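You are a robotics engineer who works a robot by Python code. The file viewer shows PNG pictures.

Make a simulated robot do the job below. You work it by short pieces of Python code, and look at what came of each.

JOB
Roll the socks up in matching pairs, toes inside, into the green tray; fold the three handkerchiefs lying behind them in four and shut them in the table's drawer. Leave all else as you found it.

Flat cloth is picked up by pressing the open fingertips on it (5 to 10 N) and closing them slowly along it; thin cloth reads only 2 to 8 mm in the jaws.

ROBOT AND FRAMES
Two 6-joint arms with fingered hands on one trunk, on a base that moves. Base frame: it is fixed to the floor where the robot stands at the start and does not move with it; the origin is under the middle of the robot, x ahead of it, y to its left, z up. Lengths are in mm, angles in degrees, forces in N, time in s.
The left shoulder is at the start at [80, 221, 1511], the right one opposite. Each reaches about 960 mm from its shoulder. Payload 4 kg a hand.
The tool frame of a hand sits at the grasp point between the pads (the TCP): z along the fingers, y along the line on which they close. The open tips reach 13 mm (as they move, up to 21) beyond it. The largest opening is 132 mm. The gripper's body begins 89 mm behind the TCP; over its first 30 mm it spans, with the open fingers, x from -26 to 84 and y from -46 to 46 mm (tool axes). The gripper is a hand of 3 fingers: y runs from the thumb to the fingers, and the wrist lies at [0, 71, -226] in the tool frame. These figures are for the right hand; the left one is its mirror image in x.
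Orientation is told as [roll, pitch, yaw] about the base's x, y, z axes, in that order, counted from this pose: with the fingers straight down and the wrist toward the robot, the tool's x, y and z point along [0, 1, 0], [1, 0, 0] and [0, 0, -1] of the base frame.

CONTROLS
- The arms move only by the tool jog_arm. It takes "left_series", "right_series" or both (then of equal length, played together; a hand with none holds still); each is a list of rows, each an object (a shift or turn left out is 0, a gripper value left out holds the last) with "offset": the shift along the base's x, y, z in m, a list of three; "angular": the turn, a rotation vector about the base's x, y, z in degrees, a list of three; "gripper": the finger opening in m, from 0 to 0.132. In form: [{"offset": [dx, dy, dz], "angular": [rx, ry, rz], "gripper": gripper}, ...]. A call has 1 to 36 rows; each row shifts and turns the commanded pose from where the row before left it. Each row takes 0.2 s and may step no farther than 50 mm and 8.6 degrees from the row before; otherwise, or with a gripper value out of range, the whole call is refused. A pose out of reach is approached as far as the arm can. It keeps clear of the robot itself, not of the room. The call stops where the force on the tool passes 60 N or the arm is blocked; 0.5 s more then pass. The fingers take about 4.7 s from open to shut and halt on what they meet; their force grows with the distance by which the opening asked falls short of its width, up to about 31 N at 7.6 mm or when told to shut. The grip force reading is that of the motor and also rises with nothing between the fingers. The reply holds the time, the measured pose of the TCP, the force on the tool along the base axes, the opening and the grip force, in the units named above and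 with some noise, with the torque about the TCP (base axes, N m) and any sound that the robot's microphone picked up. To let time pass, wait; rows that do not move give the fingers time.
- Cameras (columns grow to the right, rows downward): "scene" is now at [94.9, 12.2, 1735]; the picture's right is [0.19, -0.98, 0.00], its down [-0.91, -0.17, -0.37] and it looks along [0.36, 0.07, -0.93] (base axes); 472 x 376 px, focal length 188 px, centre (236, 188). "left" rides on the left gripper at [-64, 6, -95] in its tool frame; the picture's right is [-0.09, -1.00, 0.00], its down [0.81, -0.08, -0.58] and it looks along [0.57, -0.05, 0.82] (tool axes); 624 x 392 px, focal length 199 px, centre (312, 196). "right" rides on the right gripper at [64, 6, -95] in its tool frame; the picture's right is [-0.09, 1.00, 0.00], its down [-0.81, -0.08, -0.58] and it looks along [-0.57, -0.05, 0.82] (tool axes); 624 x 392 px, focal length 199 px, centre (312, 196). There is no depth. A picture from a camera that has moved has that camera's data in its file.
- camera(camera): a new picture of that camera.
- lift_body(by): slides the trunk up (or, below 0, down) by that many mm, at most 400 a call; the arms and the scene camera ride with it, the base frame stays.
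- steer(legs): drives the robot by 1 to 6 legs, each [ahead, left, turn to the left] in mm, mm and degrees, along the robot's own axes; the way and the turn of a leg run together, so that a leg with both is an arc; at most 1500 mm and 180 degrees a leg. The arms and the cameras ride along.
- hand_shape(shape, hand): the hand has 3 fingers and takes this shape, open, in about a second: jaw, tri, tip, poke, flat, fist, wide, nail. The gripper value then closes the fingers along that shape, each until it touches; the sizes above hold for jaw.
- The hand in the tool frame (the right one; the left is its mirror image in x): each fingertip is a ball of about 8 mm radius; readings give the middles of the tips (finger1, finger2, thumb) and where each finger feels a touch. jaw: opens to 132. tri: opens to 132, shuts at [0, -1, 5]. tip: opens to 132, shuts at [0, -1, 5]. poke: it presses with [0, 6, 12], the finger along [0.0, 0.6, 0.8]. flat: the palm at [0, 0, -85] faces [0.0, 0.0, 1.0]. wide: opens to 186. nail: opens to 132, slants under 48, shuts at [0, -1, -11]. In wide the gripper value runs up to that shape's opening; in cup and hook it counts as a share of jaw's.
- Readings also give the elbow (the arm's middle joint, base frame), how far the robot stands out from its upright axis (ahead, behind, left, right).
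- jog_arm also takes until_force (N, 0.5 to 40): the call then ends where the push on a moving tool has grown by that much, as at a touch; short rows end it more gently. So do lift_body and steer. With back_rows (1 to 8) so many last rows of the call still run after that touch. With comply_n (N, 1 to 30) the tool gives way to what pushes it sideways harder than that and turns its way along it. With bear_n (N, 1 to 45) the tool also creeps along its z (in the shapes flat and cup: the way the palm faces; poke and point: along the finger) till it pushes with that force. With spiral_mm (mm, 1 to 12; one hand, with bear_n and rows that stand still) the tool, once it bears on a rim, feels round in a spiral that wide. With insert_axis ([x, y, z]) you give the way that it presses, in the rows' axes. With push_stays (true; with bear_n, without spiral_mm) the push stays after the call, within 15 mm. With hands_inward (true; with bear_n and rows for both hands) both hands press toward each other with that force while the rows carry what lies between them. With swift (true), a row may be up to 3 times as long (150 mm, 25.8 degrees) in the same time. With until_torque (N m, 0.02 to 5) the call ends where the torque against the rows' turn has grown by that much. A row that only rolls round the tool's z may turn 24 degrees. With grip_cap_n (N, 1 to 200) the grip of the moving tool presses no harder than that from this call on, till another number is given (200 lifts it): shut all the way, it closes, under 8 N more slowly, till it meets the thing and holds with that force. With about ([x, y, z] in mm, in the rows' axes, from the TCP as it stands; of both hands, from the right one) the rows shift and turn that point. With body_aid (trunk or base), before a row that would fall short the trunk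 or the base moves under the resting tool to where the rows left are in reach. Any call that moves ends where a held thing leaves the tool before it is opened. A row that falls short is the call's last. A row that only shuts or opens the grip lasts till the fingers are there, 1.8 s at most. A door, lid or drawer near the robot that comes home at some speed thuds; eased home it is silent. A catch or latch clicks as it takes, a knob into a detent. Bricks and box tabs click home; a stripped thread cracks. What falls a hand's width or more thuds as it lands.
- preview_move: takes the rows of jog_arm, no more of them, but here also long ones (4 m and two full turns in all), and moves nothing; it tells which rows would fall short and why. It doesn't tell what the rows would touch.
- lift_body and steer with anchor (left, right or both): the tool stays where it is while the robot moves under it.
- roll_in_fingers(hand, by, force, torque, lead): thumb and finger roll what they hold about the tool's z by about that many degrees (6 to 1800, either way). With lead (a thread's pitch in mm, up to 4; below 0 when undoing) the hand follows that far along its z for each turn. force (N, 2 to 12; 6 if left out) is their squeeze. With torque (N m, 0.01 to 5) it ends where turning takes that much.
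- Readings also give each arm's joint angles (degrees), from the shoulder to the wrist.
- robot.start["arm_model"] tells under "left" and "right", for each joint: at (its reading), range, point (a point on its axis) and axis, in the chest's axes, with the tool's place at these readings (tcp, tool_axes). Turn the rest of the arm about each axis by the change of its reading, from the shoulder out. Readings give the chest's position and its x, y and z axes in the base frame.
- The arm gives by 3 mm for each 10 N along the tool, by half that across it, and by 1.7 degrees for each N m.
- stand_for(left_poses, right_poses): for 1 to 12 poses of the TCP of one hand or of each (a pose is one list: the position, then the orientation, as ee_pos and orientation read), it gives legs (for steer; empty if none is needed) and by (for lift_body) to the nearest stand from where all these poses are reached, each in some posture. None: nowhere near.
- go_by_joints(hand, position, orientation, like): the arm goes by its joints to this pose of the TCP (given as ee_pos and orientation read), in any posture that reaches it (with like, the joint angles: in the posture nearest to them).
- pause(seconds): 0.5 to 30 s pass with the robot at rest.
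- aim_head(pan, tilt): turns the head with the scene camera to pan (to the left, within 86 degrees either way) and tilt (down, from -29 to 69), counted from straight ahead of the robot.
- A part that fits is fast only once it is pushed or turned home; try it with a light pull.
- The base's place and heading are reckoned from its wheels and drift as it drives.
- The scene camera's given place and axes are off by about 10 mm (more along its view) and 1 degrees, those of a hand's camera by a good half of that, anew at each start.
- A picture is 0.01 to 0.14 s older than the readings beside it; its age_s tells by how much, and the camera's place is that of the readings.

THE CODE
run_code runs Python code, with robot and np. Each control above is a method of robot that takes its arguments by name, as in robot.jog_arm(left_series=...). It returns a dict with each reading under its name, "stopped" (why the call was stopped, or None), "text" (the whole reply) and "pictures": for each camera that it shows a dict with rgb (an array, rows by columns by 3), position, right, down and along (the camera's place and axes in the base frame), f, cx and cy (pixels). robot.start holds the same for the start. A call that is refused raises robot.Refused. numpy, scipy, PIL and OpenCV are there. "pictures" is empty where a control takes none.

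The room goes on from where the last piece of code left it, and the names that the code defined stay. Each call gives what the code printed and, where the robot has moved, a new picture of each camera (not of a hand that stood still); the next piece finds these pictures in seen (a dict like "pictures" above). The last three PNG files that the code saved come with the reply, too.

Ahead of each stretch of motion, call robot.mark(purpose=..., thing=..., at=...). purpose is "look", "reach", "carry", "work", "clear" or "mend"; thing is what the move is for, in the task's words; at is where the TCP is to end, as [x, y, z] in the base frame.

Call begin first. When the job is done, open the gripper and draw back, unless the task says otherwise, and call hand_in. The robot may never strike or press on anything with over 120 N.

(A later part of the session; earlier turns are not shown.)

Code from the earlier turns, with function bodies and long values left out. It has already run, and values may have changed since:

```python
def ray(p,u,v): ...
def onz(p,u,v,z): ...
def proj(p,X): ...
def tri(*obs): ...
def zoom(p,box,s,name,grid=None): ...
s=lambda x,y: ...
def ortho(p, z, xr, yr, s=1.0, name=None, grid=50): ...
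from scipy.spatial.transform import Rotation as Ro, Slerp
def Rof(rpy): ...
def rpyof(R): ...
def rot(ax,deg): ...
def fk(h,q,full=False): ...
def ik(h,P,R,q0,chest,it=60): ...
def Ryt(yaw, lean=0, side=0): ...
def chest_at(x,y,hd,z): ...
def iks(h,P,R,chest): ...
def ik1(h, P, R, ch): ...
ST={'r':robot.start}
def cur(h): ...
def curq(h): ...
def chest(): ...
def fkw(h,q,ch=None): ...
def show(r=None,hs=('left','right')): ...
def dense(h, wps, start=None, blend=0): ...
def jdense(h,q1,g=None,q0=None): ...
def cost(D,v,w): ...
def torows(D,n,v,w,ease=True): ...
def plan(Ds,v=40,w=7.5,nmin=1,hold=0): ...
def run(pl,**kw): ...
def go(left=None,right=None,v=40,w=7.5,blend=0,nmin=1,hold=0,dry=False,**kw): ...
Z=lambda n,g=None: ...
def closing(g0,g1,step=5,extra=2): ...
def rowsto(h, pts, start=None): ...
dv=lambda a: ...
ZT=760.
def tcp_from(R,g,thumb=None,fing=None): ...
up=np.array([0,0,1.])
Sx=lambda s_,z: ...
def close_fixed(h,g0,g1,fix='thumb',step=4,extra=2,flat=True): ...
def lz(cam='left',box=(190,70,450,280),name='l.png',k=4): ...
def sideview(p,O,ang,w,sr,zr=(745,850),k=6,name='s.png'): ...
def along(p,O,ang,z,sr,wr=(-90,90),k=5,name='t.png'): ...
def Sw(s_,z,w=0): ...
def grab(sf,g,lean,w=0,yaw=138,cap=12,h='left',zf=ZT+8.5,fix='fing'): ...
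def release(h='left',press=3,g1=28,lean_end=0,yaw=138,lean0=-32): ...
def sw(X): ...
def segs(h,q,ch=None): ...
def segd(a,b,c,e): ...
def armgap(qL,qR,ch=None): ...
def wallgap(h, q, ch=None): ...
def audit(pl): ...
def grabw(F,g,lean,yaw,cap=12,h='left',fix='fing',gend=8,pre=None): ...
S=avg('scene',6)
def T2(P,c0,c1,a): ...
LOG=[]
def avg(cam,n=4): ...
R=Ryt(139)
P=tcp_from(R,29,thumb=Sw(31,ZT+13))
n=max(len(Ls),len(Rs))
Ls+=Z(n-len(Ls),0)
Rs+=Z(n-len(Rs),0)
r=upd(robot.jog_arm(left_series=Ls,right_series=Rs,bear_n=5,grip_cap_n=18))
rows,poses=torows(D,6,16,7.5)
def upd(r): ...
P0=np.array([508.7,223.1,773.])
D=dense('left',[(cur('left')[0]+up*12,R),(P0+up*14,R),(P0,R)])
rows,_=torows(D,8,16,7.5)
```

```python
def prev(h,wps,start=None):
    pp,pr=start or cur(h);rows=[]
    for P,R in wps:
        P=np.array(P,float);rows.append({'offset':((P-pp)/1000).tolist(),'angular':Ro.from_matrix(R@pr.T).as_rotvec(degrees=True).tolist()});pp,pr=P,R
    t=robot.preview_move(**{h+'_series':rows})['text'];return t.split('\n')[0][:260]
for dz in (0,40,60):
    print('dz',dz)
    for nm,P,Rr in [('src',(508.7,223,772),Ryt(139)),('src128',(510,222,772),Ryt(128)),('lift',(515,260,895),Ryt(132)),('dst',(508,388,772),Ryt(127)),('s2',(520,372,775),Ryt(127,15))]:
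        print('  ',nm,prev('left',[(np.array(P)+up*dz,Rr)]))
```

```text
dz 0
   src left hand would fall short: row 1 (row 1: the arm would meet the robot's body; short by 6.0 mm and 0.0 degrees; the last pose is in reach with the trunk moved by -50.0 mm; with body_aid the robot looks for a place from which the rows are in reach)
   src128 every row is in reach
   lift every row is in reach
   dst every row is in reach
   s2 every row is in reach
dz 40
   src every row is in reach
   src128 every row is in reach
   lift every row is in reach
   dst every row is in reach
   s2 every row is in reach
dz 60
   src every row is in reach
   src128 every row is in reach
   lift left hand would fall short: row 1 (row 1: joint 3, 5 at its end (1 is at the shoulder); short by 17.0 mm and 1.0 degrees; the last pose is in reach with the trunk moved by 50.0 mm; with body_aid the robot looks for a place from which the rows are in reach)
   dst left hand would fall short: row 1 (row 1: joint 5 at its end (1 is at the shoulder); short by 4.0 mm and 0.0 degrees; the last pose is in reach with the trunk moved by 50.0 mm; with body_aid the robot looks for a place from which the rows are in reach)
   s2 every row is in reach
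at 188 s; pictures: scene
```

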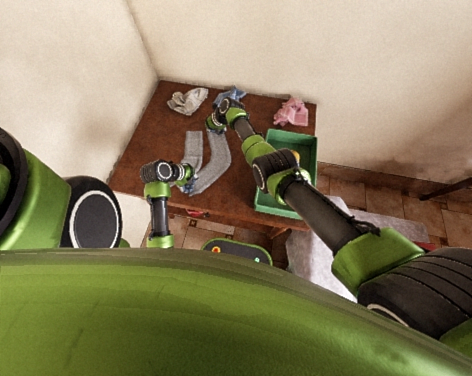

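```python
robot.mark(purpose='mend',thing='other grey sock (new pinch)',at=[512,222,775])
PL,RL=cur('left');PR,RR=cur('right')
Lp=[(PL+up*8,None,None)]+[(PL+up*16+(np.array([512,221,0])-PL*[1,1,0])*k/6,None,32) for k in range(1,7)]
Rp=[(PR+up*8,None,None)]+[(PR+up*16,None,42) for k in range(1,7)]
r=upd(robot.jog_arm(left_series=rowsto('left',Lp),right_series=rowsto('right',Rp)))
r=upd(robot.lift_body(by=-35,anchor='both'));show(r)
for c_ in('left','right'): avg(c_,3)
ortho(LOG[-2],765,(450,650),(120,320),4,'l.png',grid=20);ortho(LOG[-1],765,(680,900),(60,320),4,'r.png',grid=20);
for sd in(-8,-12,-15): print(sd,ik1('right',(818,150,775),Ryt(-73,-3,sd),chest())[:2])
for sd in(-20,-24,-28): print(sd,ik1('right',(787,251,778),Ryt(-82,0,sd),chest())[:2])
```

```text
t 190.8 stopped None
  left [512.1, 221.8, 791.0] [0.0, 0.1, 139.1] F [0.1, -0.1, -0.1] gap 31.0 gf 0.1 q [21, -21, 0, 135, 32, -89, 130]
  right [825.1, 140.6, 793.6] [22.1, -2.7, -73.8] F [-0.6, 0.3, 0.2] gap 40.0 gf 0.1 q [-33, 45, 0, 46, 36, -67, 85]
-8 (array([-32.89823422,  67.23538323,   0.        ,   2.        ,
        39.73450887, -60.38696259,  80.72828588]), np.False_)
-12 (array([-33.13805273,  63.98638447,   0.        ,   7.46777075,
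        40.37800894, -59.18220075,  79.22193822]), np.False_)
-15 (array([-33.31651102,  55.89184297,   0.        ,  23.31737774,
        38.3593392 , -62.91996205,  82.78135357]), np.True_)
-20 (array([-42.8853069 ,  60.82479357,   0.        ,  12.12052284,
        39.27932527, -42.97486   ,  89.88041207]), np.True_)
-24 (array([-43.51628907,  51.43715507,   0.        ,  30.05912743,
        33.54916509, -46.46751963,  95.41164779]), np.True_)
-28 (array([-44.15275091,  47.21486564,   0.        ,  36.99248803,
        31.29217658, -45.37428205,  95.89160411]), np.True_)
at 191 s; pictures: scene, right, left, l.png, r.png
```

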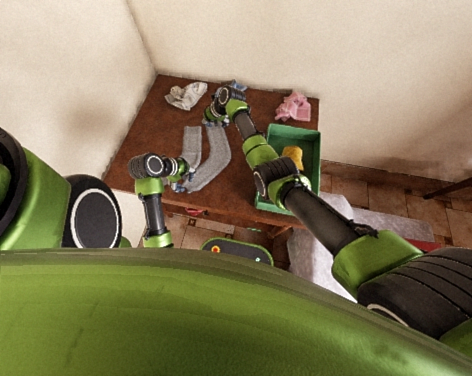

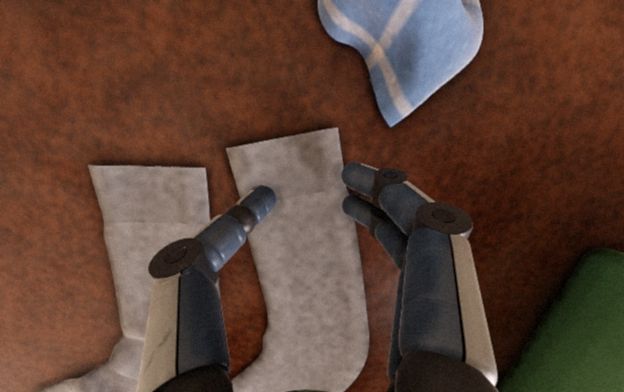

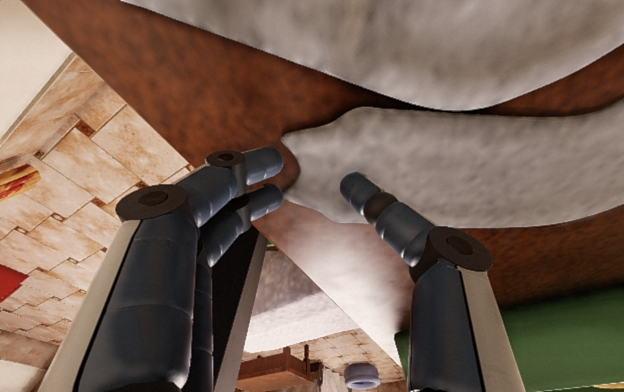

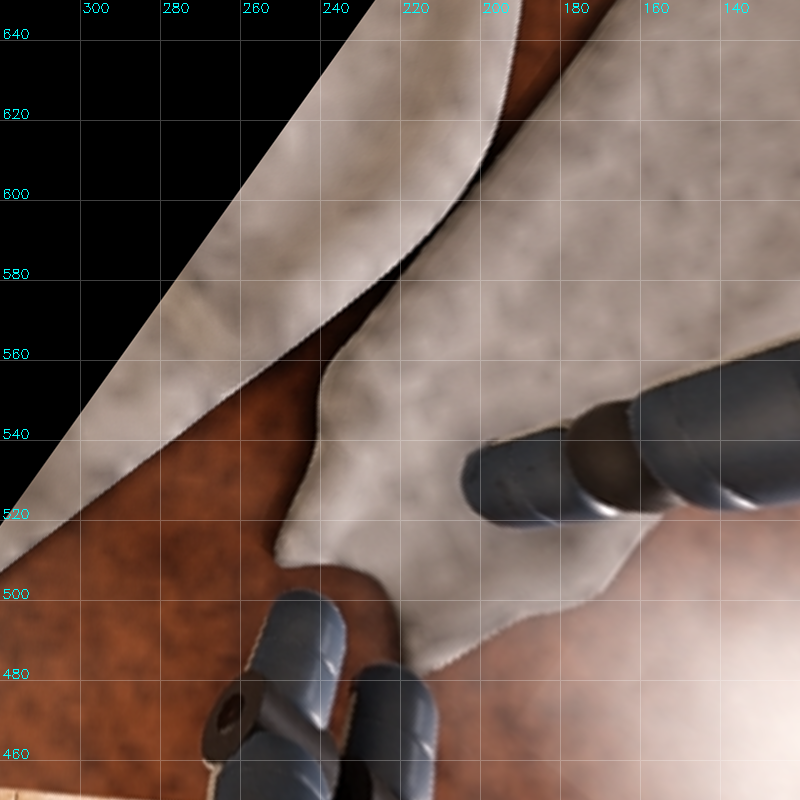

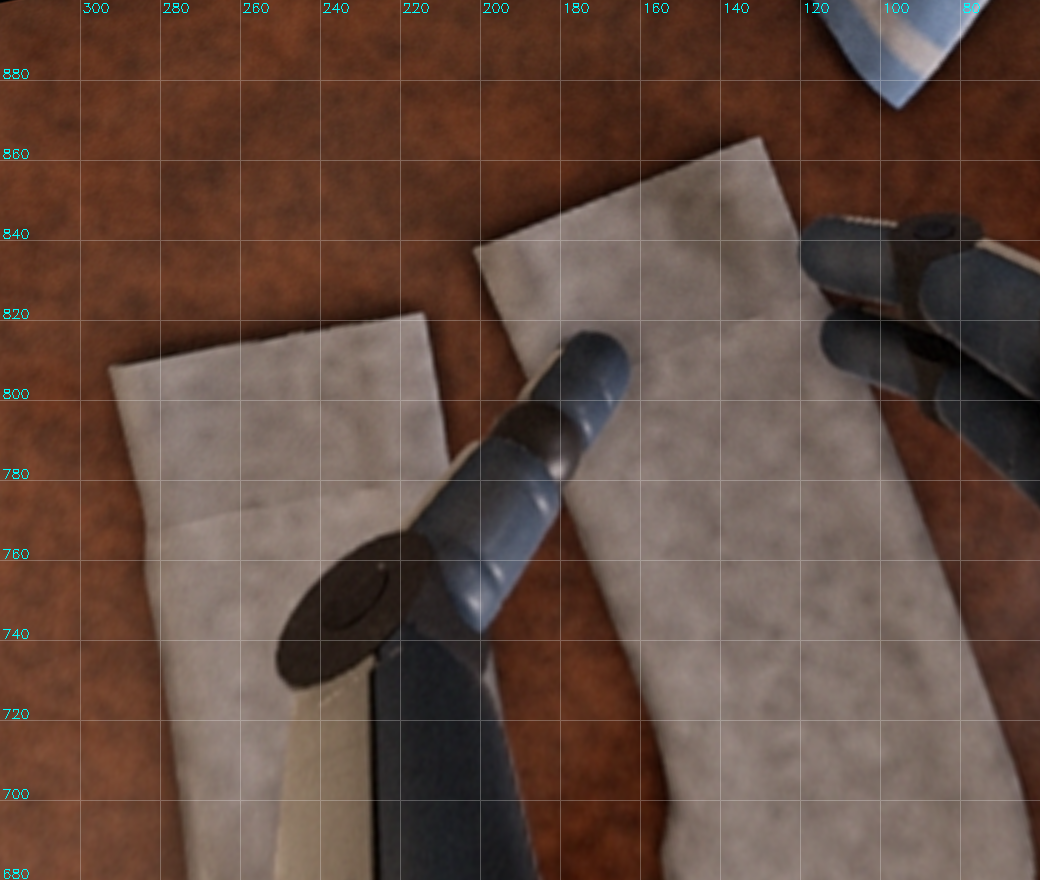

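```python
def press(hs,F=7,n=5):
    for k in range(3):
        r=upd(robot.jog_arm(**{h+'_series':Z(n) for h in hs},bear_n=F))
        if all(r[h+'_wrist_force'][2]>F*.65 for h in hs): return r
    show(r);raise RuntimeError('no contact')
def pad(*L):
    n=max(map(len,L));return [l+[{'offset':[0,0,0]}]*(n-len(l)) for l in L]
R=Ryt(139);P=tcp_from(R,31,thumb=Sw(34,ZT+12))
r=go(left=[(P,R)],right=[((812,150,788),Ryt(-70,-5,-17)),((812,150,778),Ryt(-70,-5,-17))],v=12,blend=6);show(r)
r=press(['left','right'],7);show(r)
Ls,Rs=pad(close_fixed('left',31,0,'thumb',extra=3),closing(40,0,5,3))
r=upd(robot.jog_arm(left_series=Ls,right_series=Rs,bear_n=6,grip_cap_n=18));show(r)
```

```text
t 192.4 stopped None
  left [510.2, 221.1, 775.9] [0.1, 0.1, 139.1] F [0.3, -0.1, 0.5] gap 31.0 gf 0.0 q [21, -22, 0, 133, 32, -87, 129]
  right [812.2, 150.7, 778.1] [17.1, -4.6, -71.6] F [-1.0, 0.4, 1.8] gap 40.0 gf 0.2 q [-34, 50, 0, 36, 35, -68, 85]
t 193.9 stopped None
  left [510.4, 221.2, 774.3] [-0.1, 0.3, 139.1] F [0.1, -0.5, 6.2] gap 32.8 gf 0.0 q [21, -22, 0, 133, 33, -86, 128]
  right [812.7, 150.7, 777.4] [17.2, -4.4, -71.5] F [-2.1, 0.3, 5.6] gap 42.0 gf 0.1 q [-34, 50, 0, 35, 36, -67, 84]
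   left_touch [[-10.7, 22.7, 13.6], None, None]
t 196.7 stopped None
  left [522.0, 211.0, 771.6] [0.0, 0.0, 139.1] F [-1.0, 0.6, 5.0] gap 9.5 gf 17.9 q [18, -21, 0, 132, 31, -85, 131]
  right [813.7, 150.5, 775.8] [17.2, -4.7, -71.6] F [-0.5, -0.9, 6.3] gap 6.6 gf 18.7 q [-34, 51, 0, 34, 35, -66, 84]
   left_touch [[-12.8, 5.3, 11.7], [11.1, 4.5, 12.3], None]
at 197 s; pictures: scene, right, left
```

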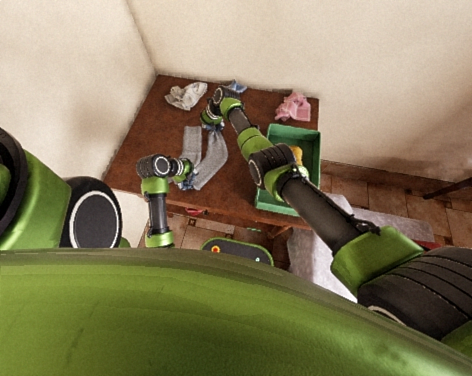

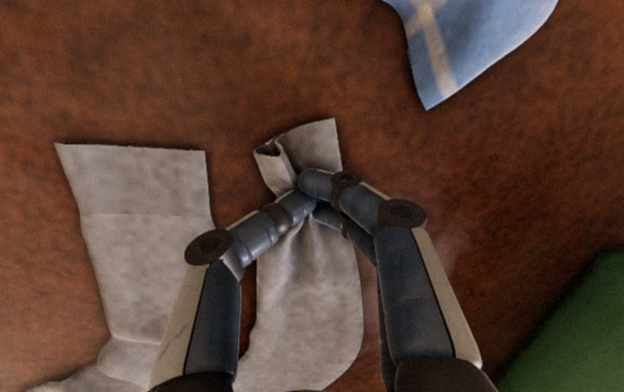

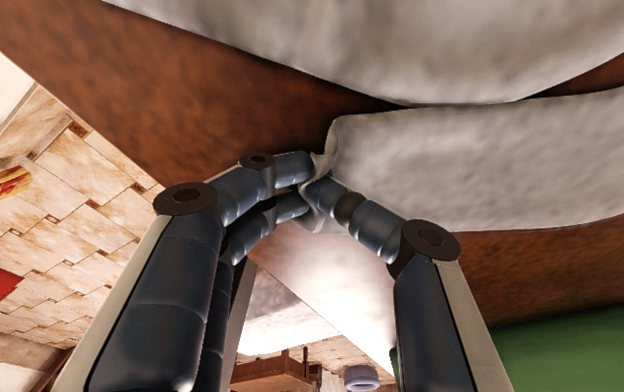

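```python
robot.mark(purpose='carry',thing='grey sock',at=[518,374,781])
Lw=[((526,218,850),Ryt(134)),((515,275,885),Ryt(128)),((503,326,850),Ryt(126)),((518,374,782),Ryt(127))]
Rw=[((814,152,850),Ryt(-73,-2,-19)),((790,180,885),Ryt(-79,0,-22)),((763,202,850),Ryt(-83,0,-24)),((778,250,783),Ryt(-83,0,-25))]
def sync(Lw,Rw,ns):
    # both hands reach their k-th waypoints together; ns rows per leg; smoothed
    out={}
    for h,W in(('left',Lw),('right',Rw)):
        if W is None: continue
        P0,R0_=cur(h);Ps=[P0];Rs=[R0_];gs=[None]
        for w,n in zip(W,ns):
            a,b=Ps[-1],Rs[-1];P=np.array(w[0],float);R=w[1] if w[1] is not None else b;rv=Ro.from_matrix(R@b.T).as_rotvec()
            for k in range(1,n+1): Ps.append(a+(P-a)*k/n);Rs.append(Ro.from_rotvec(rv*k/n).as_matrix()@b);gs.append(w[2] if len(w)>2 else None)
        Ps=np.array([Ps[0]]+Ps+[Ps[-1]]);Rs=[Rs[0]]+Rs+[Rs[-1]];gs=[None]+gs+[gs[-1]]
        Q=Ps.copy();Q[1:-1]=(Ps[:-2]+2*Ps[1:-1]+Ps[2:])/4
        out[h+'_series']=rowsto(h,[(Q[i],Rs[i],gs[i]) for i in range(1,len(Q))])
    return out
def safe(pl,**kw):
    audit(pl)
    t=robot.preview_move(**{a:b[:36] for a,b in pl.items()})['text']
    if 'every row' not in t: print(t);raise RuntimeError('short')
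    return run(pl,**kw)
r=safe(sync(Lw,Rw,[4,4,4,6]));show(r)
S=avg('scene',4);ortho(S,765,(430,900),(100,480),2,'s.png',grid=20);
```

```text
rows 20 min arm gap 150 (row 12), wall gap 112, min z L 776 R 780
left hand would fall short: row 10, 12 (row 10: joint 5 at its end (1 is at the shoulder); short by 15.0 mm and 1.0 degrees; another posture of the arm reaches the last pose; with body_aid the robot looks for a place from which the rows are in reach)
left fingertips at the last pose, as now bent (base frame): [[523.0, 388.0, 776.0], [505.0, 373.0, 776.0], [521.0, 370.0, 779.0]]
right fingertips at the last pose, as now bent (base frame): [[790.0, 248.0, 783.0], [769.0, 241.0, 772.0], [777.0, 255.0, 780.0]]
Traceback (most recent call last):
  File "code66", line 23, in <module>
    r=safe(sync(Lw,Rw,[4,4,4,6]));show(r)
  File "code66", line 21, in safe
    if 'every row' not in t: print(t);raise RuntimeError('short')
                                      ^^^^^^^^^^^^^^^^^^^^^^^^^^^
RuntimeError: short
at 197 s; pictures: scene
```

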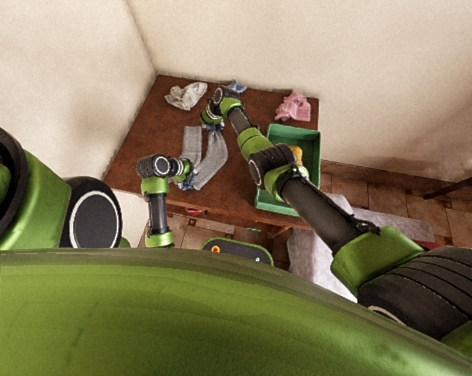

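```python
Lw=[((526,218,850),Ryt(139)),((518,275,880),Ryt(139,0,4)),((505,326,848),Ryt(136,0,4)),((518,374,782),Ryt(130))]
r=safe(sync(Lw,Rw,[4,4,4,6]));show(r)
S=avg('scene',4);ortho(S,765,(430,900),(100,480),2,'s.png',grid=20);
```

```text
rows 20 min arm gap 154 (row 19), wall gap 114, min z L 776 R 780
t 201.4 stopped None
  left [518.2, 373.5, 779.8] [0.0, -0.1, 129.9] F [0.3, -0.4, 0.2] gap 8.6 gf 18.0 q [49, -7, 0, 121, 43, -110, 104]
  right [777.7, 249.8, 780.8] [24.8, -0.1, -82.9] F [-1.2, -0.9, 3.5] gap 5.1 gf 17.6 q [-44, 46, 0, 40, 30, -49, 100]
at 201 s; pictures: scene, right, left, s.png
```

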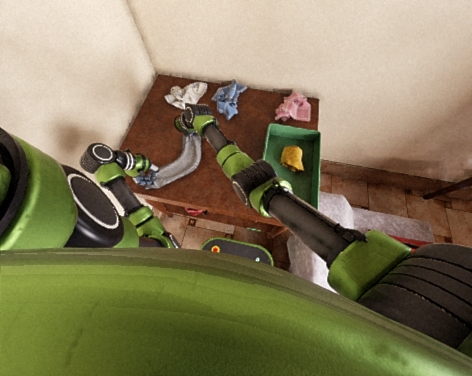

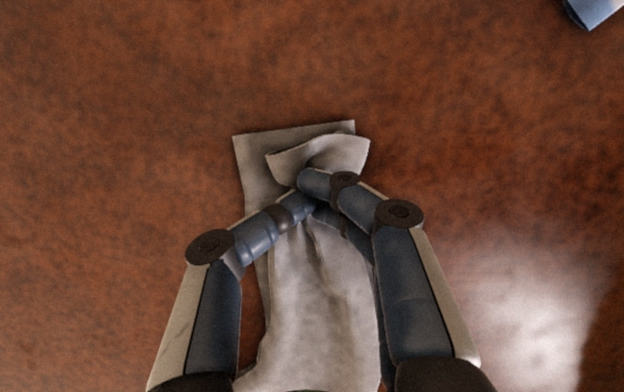

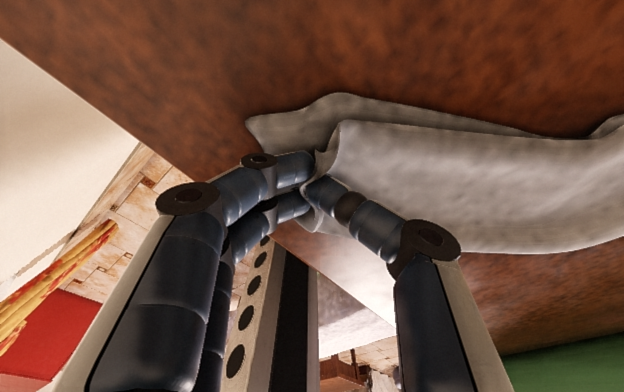

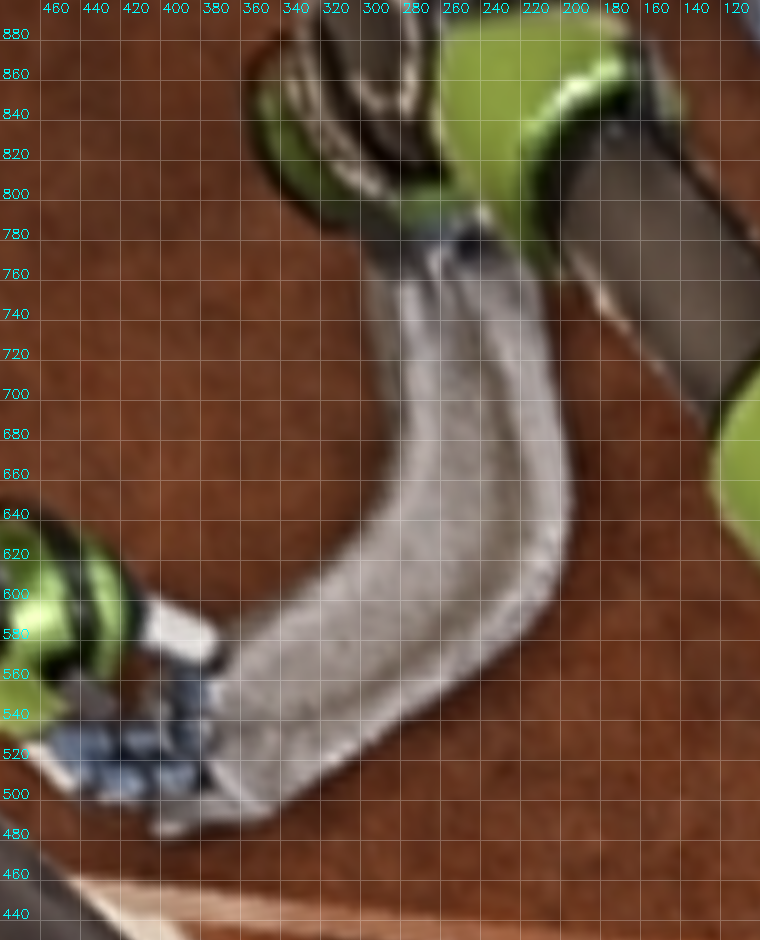

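```python
O=np.array([503,394,0.]);d=dv(-53)
R=Ryt(128)
PL=np.array([523,378,783.]);PR=np.array([777,257,786.])
Lp=[(PL,R,None),(PL,R,None)];Rp=[(PR,None,None),(PR,None,None)]
for g in np.linspace(8,36,7)[1:]:
    Lp.append((PL+dv(128)*(g-8)/2,R,g));Rp.append((PR,None,g+4))
for z in(10,30,55):
    Lp.append(Lp[-1]);Rp.append((PR+up*z,None,40))
r=upd(robot.jog_arm(left_series=rowsto('left',Lp),right_series=rowsto('right',Rp)));show(r)
robot.mark(purpose='work',thing='grey socks (roll)',at=Sw(25,775).tolist())
P=tcp_from(R,36,thumb=Sw(38,ZT+13,2))
r=go(left=[(P+up*5,R),(P,R)],right=[((770,200,880),Ryt(-80,0,-22)),((745,80,890),Ryt(-65,0,-15),70)],v=32,blend=40);show(r)
r=press(['left'],5);show(r,['left']);lz();
```

```text
t 204.2 stopped None
  left [514.8, 389.1, 783.1] [0.1, -0.1, 128.1] F [0.9, -0.5, 0.3] gap 36.1 gf 0.1 q [51, -5, 0, 120, 44, -114, 102]
  right [777.3, 257.0, 839.6] [24.8, -0.1, -82.9] F [-0.8, -0.1, -0.2] gap 39.6 gf 0.0 q [-45, 46, 0, 51, 26, -58, 107]
plan left n 7 margin 2 bad rows [] [  51.   -6.    0.  120.   44. -113.  101.]
t 206.2 stopped None
  left [511.0, 386.4, 777.1] [0.1, -0.1, 128.1] F [0.7, 0.0, 1.3] gap 36.1 gf 0.0 q [51, -6, 0, 120, 44, -113, 101]
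  right [744.6, 80.6, 890.7] [15.0, 0.2, -65.1] F [-0.2, 0.5, 0.1] gap 69.1 gf 0.1 q [-28, 35, 0, 81, 41, -100, 96]
t 207.9 stopped None
  left [511.3, 386.0, 776.2] [0.0, 0.1, 128.1] F [0.3, 0.0, 5.0] gap 35.6 gf 0.2 q [51, -6, 0, 120, 44, -113, 100]
at 208 s; pictures: scene, right, left, l.png
```

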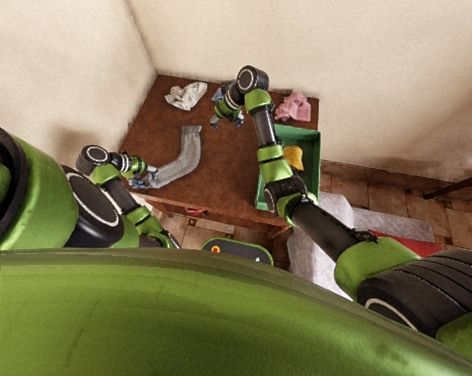

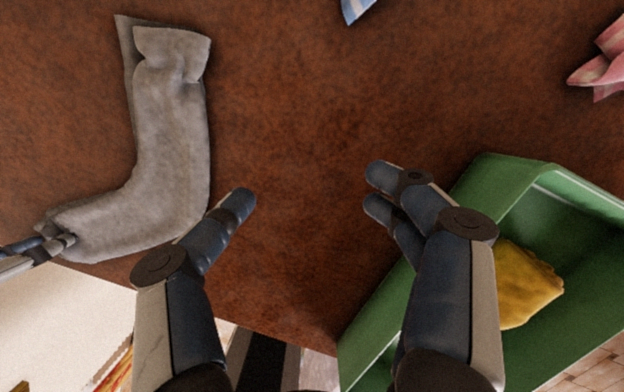

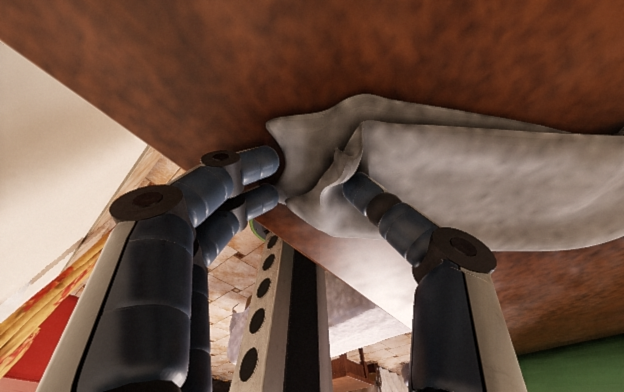

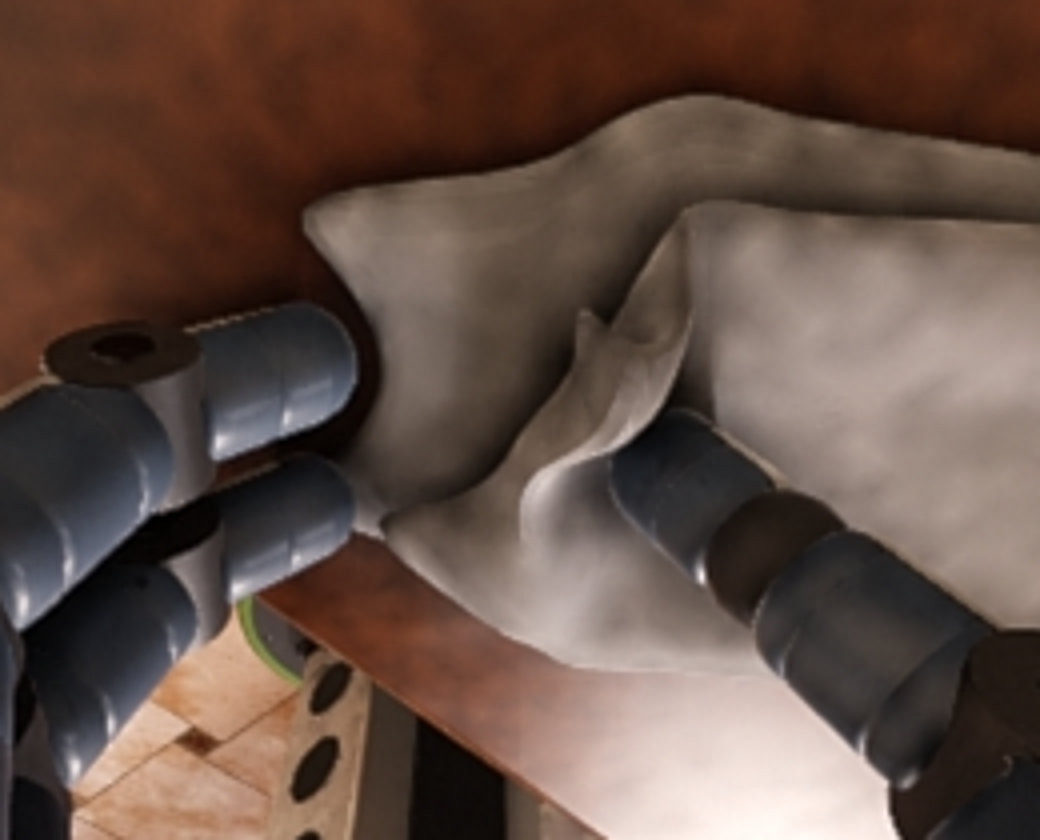

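```python
r=upd(robot.jog_arm(left_series=close_fixed('left',36,0),bear_n=4,grip_cap_n=14));show(r,['left']);lz();
for dz in(0,35,70):
    c2=(chest()[0]+up*dz,chest()[1])
    print(dz,[(lambda o:(o[1],o[0][[4,5,6]].round().tolist()))(ik('left',Sw(s_,z,2),Ryt(yaw,l),curq('left'),c2)) for s_,z,l,yaw in[(32,795,-8,128),(48,803,-20,128),(70,790,-32,128),(60,778,12,128),(60,830,15,128)]])
```

```text
t 213.6 stopped None
  left [521.9, 372.6, 774.1] [0.0, 0.0, 128.1] F [-0.6, 1.3, 4.0] gap 7.9 gf 13.9 q [48, -6, 0, 120, 43, -110, 102]
0 [(np.True_, [35.0, -113.0, 107.0]), (np.True_, [21.0, -114.0, 113.0]), (np.True_, [8.0, -113.0, 118.0]), (np.True_, [55.0, -108.0, 103.0]), (np.True_, [61.0, -112.0, 110.0])]
35 [(np.True_, [34.0, -108.0, 104.0]), (np.True_, [20.0, -108.0, 111.0]), (np.True_, [8.0, -107.0, 117.0]), (np.True_, [54.0, -104.0, 98.0]), (np.True_, [59.0, -109.0, 104.0])]
70 [(np.True_, [33.0, -103.0, 100.0]), (np.True_, [20.0, -103.0, 108.0]), (np.True_, [7.0, -101.0, 116.0]), (np.True_, [53.0, -101.0, 93.0]), (np.True_, [57.0, -106.0, 99.0])]
at 214 s; pictures: scene, left, l.png
```

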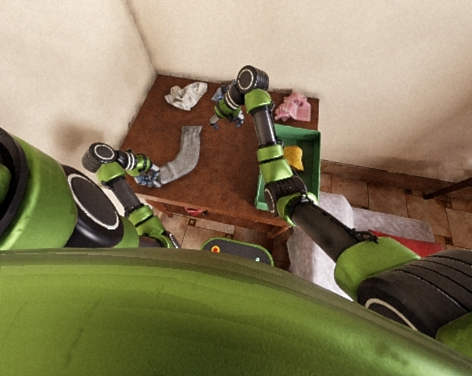

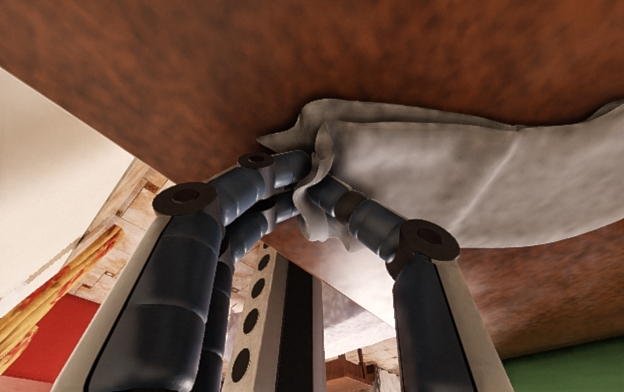

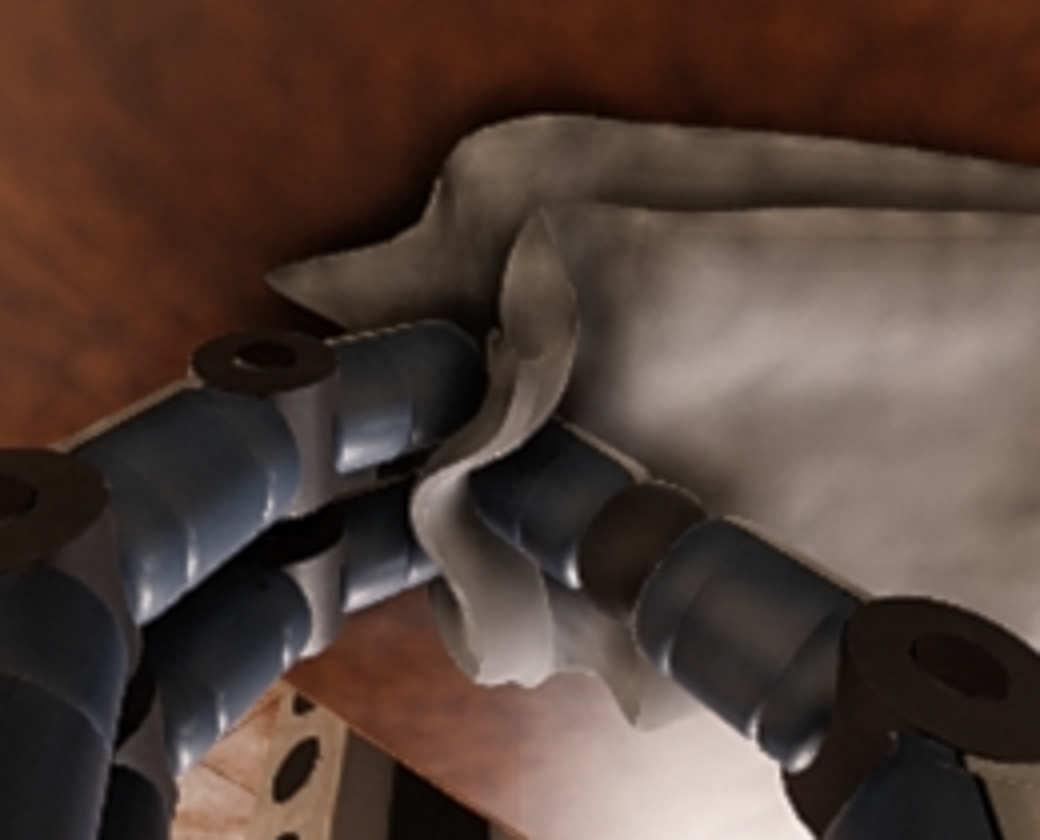

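```python
r=upd(robot.lift_body(by=50,anchor='both'));show(r)
wp=[(Sw(s_,z,2),Ryt(128,l)) for s_,z,l in [(30,788,-6),(42,800,-16),(54,801,-25)]]
r=go(left=wp,v=8,w=5,blend=8);show(r,['left']);lz();lz('right',(0,160,140,300),'r.png',7);
```

```text
t 218.0 stopped None
  left [522.0, 372.3, 774.3] [0.0, 0.1, 128.1] F [0.5, 1.0, 4.2] gap 6.4 gf 14.1 q [48, -8, 0, 113, 42, -104, 96]
  right [744.8, 79.8, 890.2] [15.0, 0.2, -65.1] F [-0.4, 0.4, 0.2] gap 69.1 gf 0.1 q [-28, 33, 0, 77, 41, -94, 92]
t 220.0 stopped None
  left [536.9, 351.7, 799.5] [-0.1, -24.6, 128.1] F [-2.0, -0.3, -0.3] gap 6.2 gf 13.7 q [26, -5, 0, 116, 15, -106, 112]
at 220 s; pictures: scene, left, l.png, r.png
```

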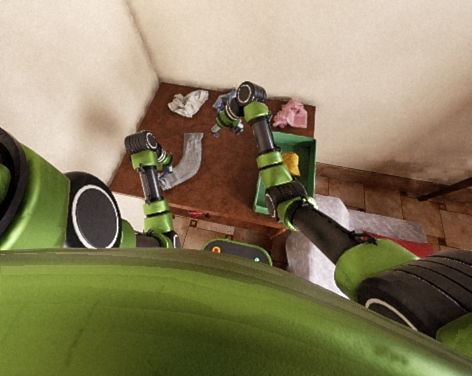

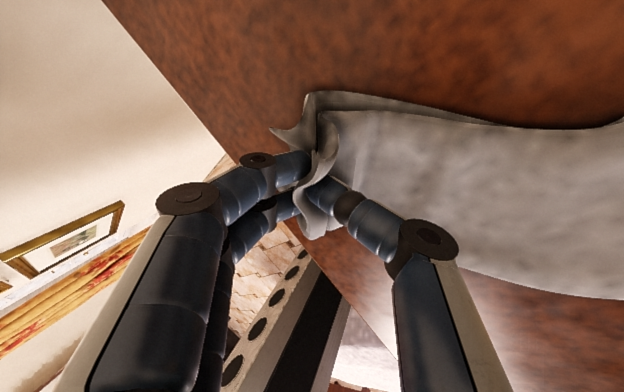

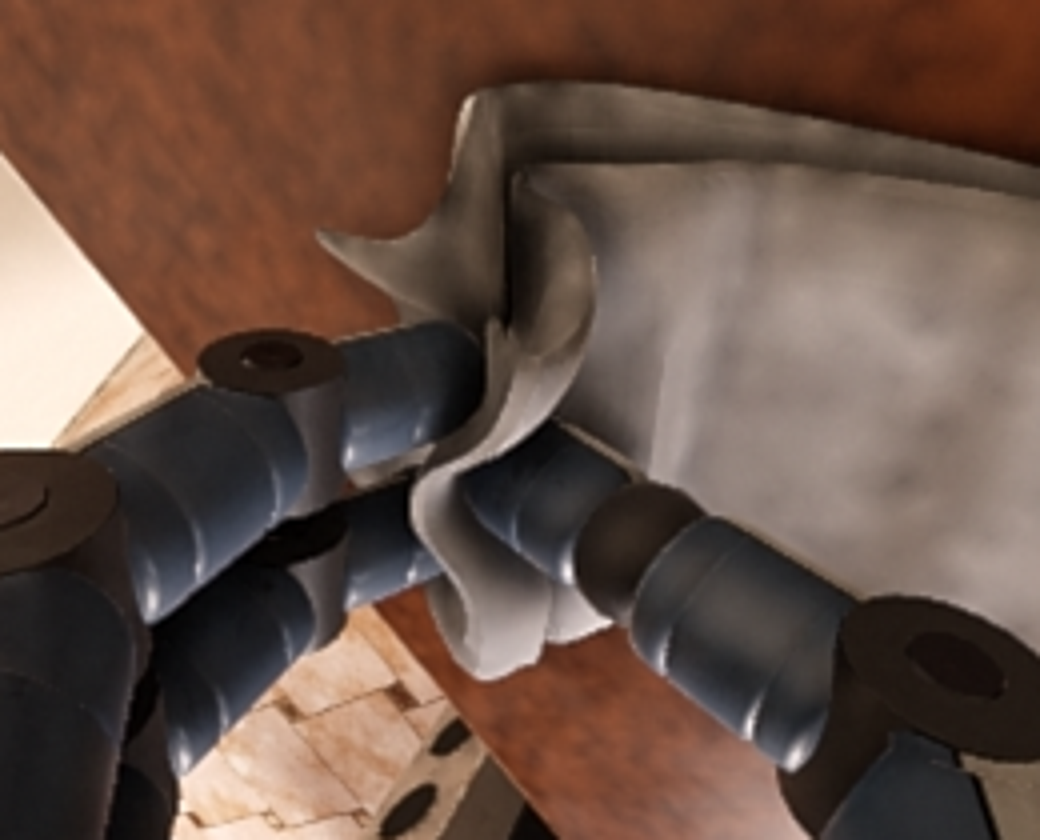

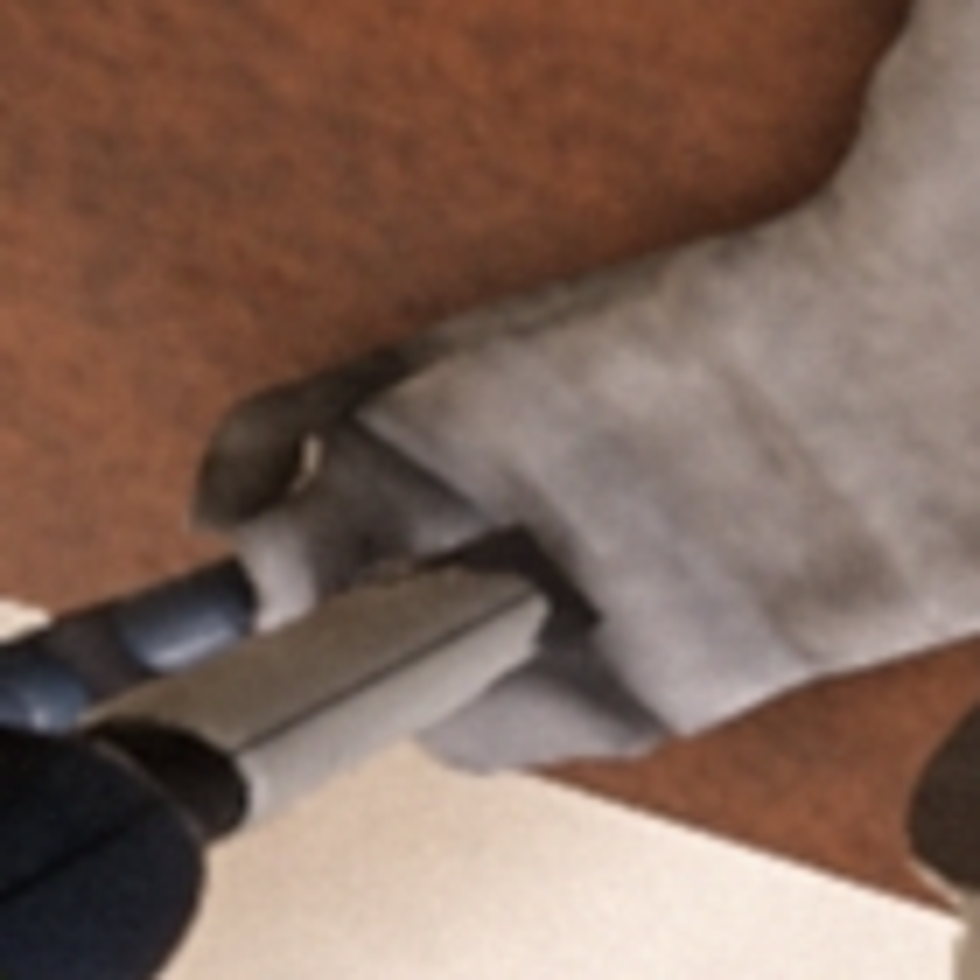

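```python
wp=[(Sw(s_,z,2),Ryt(128,l)) for s_,z,l in [(66,797,-30),(73,788,-32)]]
r=go(left=wp,v=8,w=5,blend=6);show(r,['left']);lz(name='a.png');
release(press=8,lean0=-32,g1=26,yaw=128)
r=go(left=[(Sw(58,822,2),Ryt(128,10),28)],v=16);show(r,['left']);p=lz();along(p,O,-53,775,(0,200),k=5)
```

```text
t 221.5 stopped None
  left [548.1, 337.0, 787.9] [0.5, -32.3, 127.5] F [-2.2, -0.9, 0.2] gap 6.2 gf 13.8 q [19, -3, 0, 111, 7, -105, 116]
t 224.5 stopped None
  left [539.3, 348.2, 821.6] [0.1, 10.2, 128.1] F [1.3, -0.5, -0.3] gap 26.4 gf 0.0 q [50, -7, 0, 118, 53, -107, 102]
at 225 s; pictures: scene, left, a.png, l.png, t.png
```

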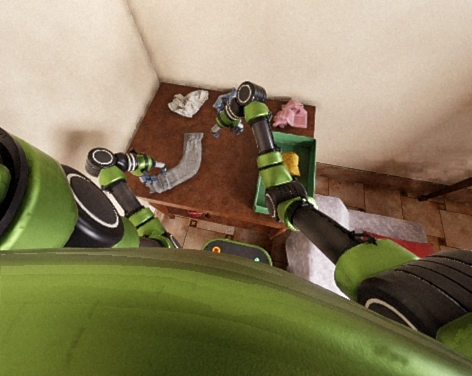

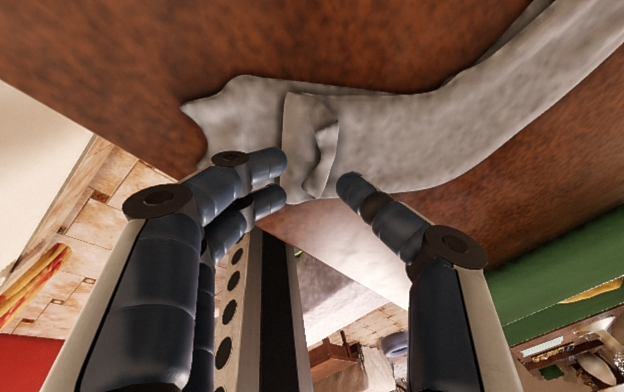

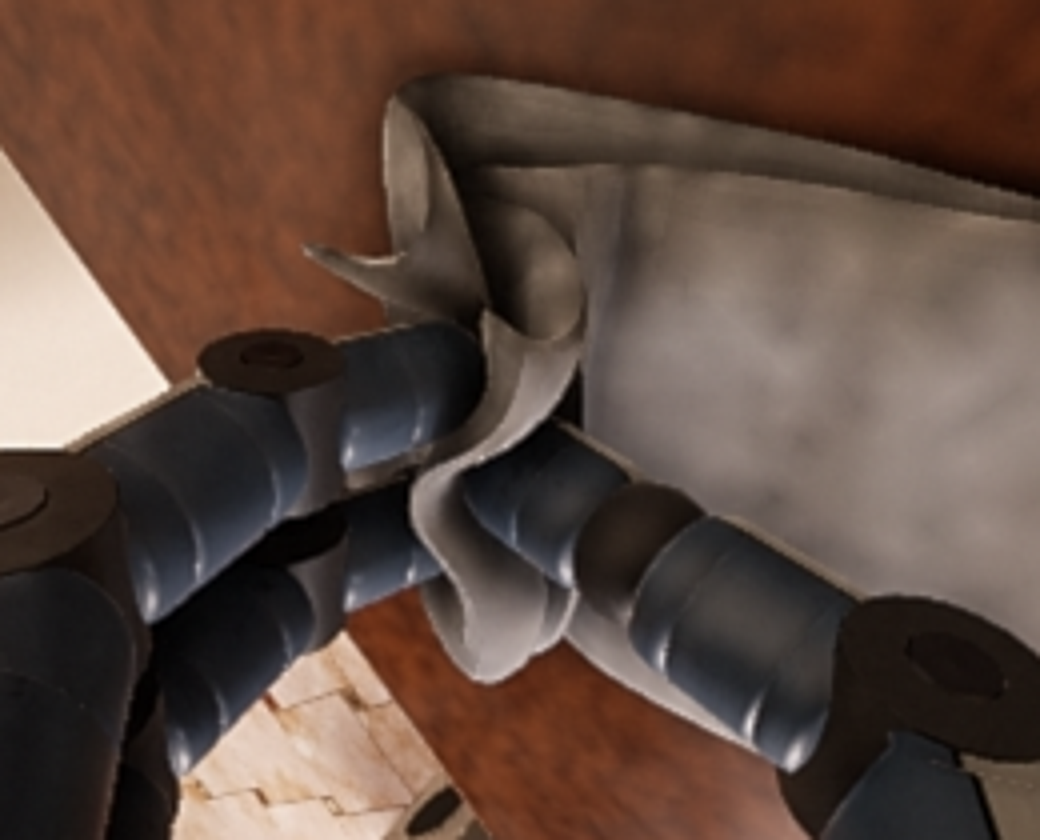

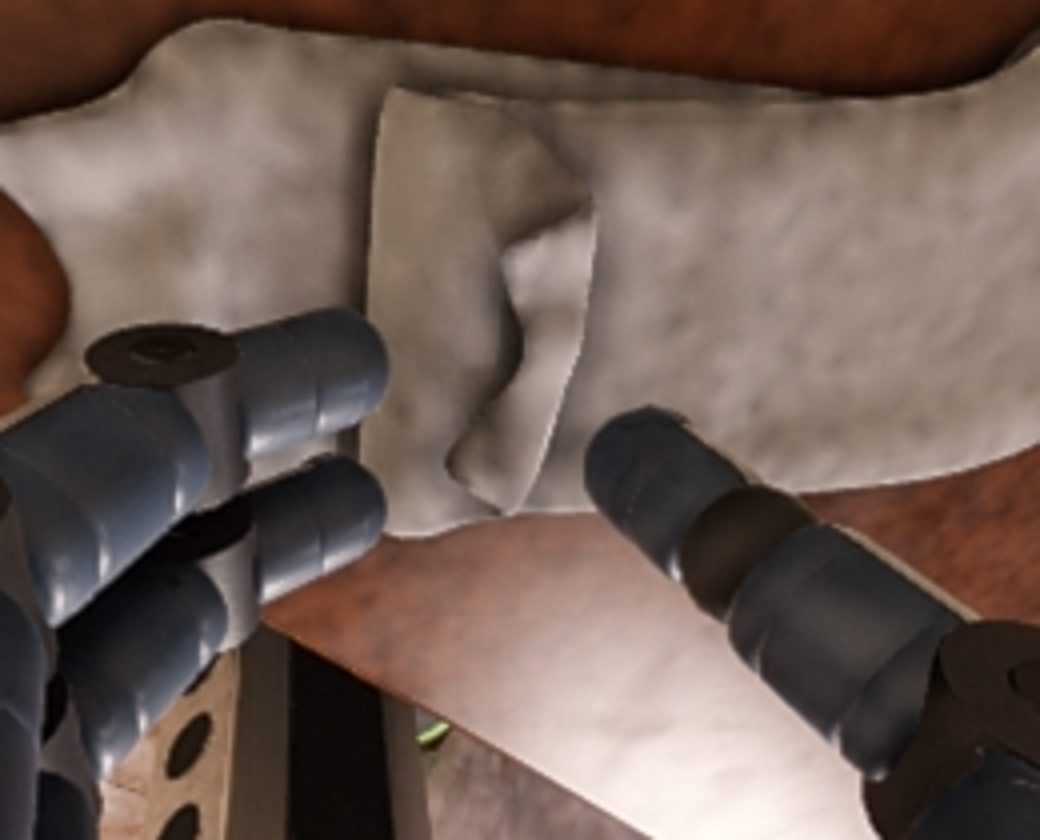

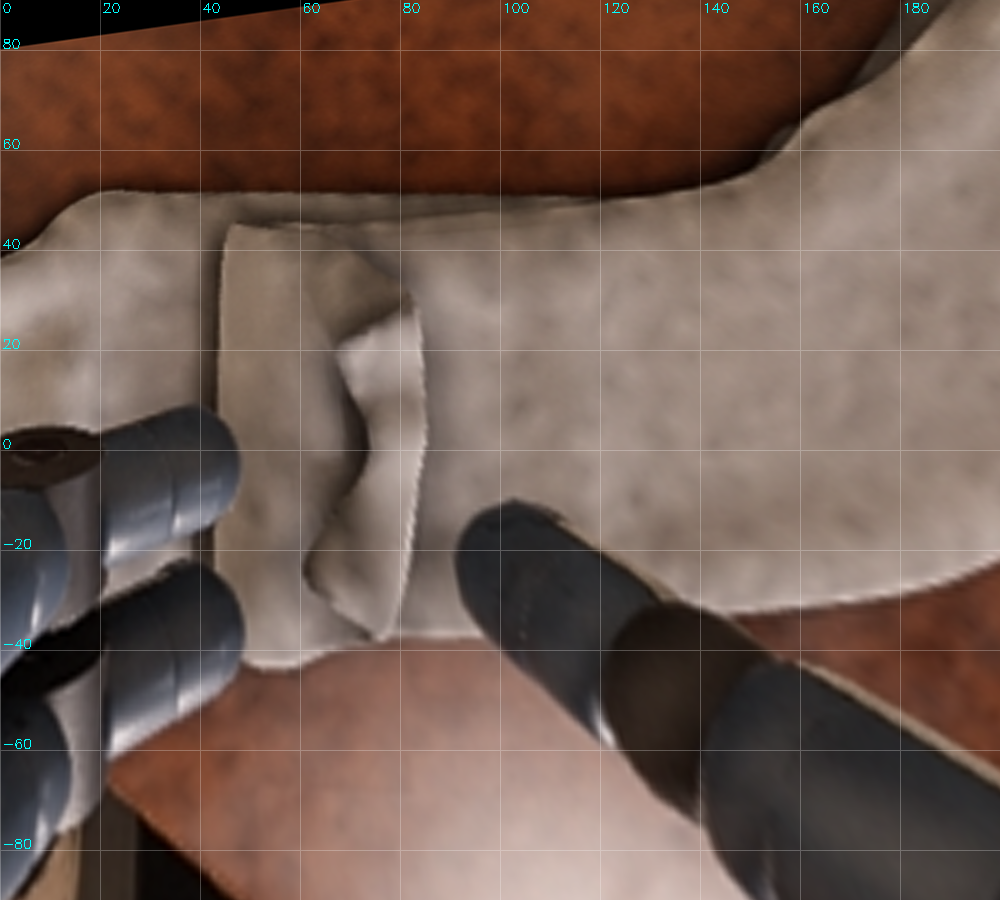

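```python
along(p,O,-53,765,(-60,120),(-70,80),k=6);print(cur('left'),sw(cur('left')[0]))
```

```text
(array([539.3, 348.2, 821.6]), array([[-0.78712453, -0.607284  ,  0.10789401],
       [-0.61679172,  0.77449799, -0.1404309 ],
       [ 0.00171774, -0.17708474, -0.98419411]])) [ 58.4   1.4 821.6]
at 225 s; pictures: t.png
```

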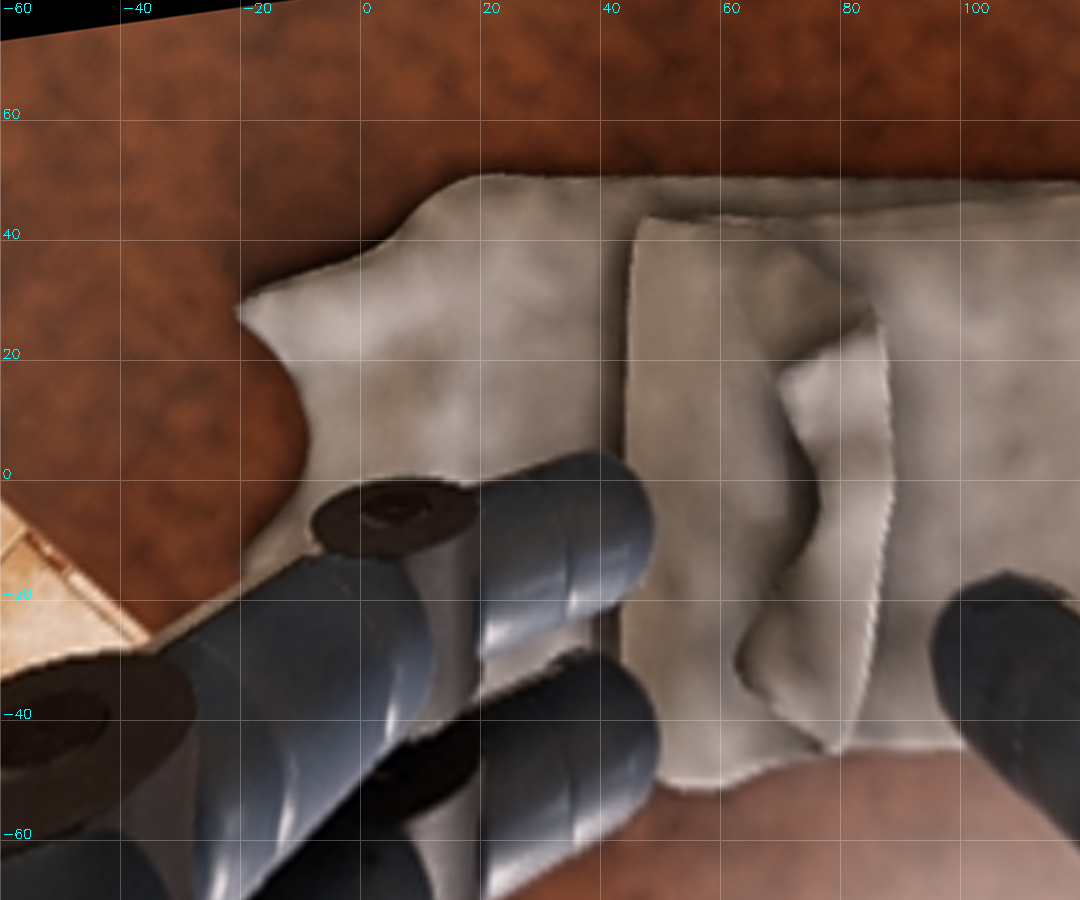

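```python
R=Ryt(128,2);P=tcp_from(R,24,thumb=Sw(32,ZT+12.5,6))
r=go(left=[(P+up*26,R,24),(P,R,24)],v=20,blend=16)
r=press(['left'],6);show(r,['left'])
r=upd(robot.jog_arm(left_series=close_fixed('left',24,0),bear_n=5,grip_cap_n=14));show(r,['left']);lz(name='a.png');
wp=[(Sw(s_,z,5),Ryt(128,l)) for s_,z,l in [(27,790,-6),(40,806,-16),(62,808,-25),(82,795,-32)]]
r=go(left=wp,v=10,w=5,blend=8);show(r,['left']);lz();
```

```text
t 227.5 stopped None
  left [514.2, 389.1, 775.3] [-0.3, 1.6, 128.0] F [0.4, 1.2, 6.4] gap 24.4 gf 0.0 q [52, -7, 0, 112, 43, -106, 93]
t 229.3 stopped None
  left [521.4, 379.9, 772.9] [-0.2, 1.7, 128.1] F [-0.7, 1.7, 5.9] gap 8.6 gf 13.5 q [50, -7, 0, 112, 43, -105, 95]
t 231.8 stopped None
  left [556.4, 330.6, 793.3] [0.2, -31.6, 128.0] F [-2.3, -0.8, 0.0] gap 6.4 gf 14.5 q [18, -2, 0, 111, 8, -105, 118]
at 232 s; pictures: scene, left, a.png, l.png
```

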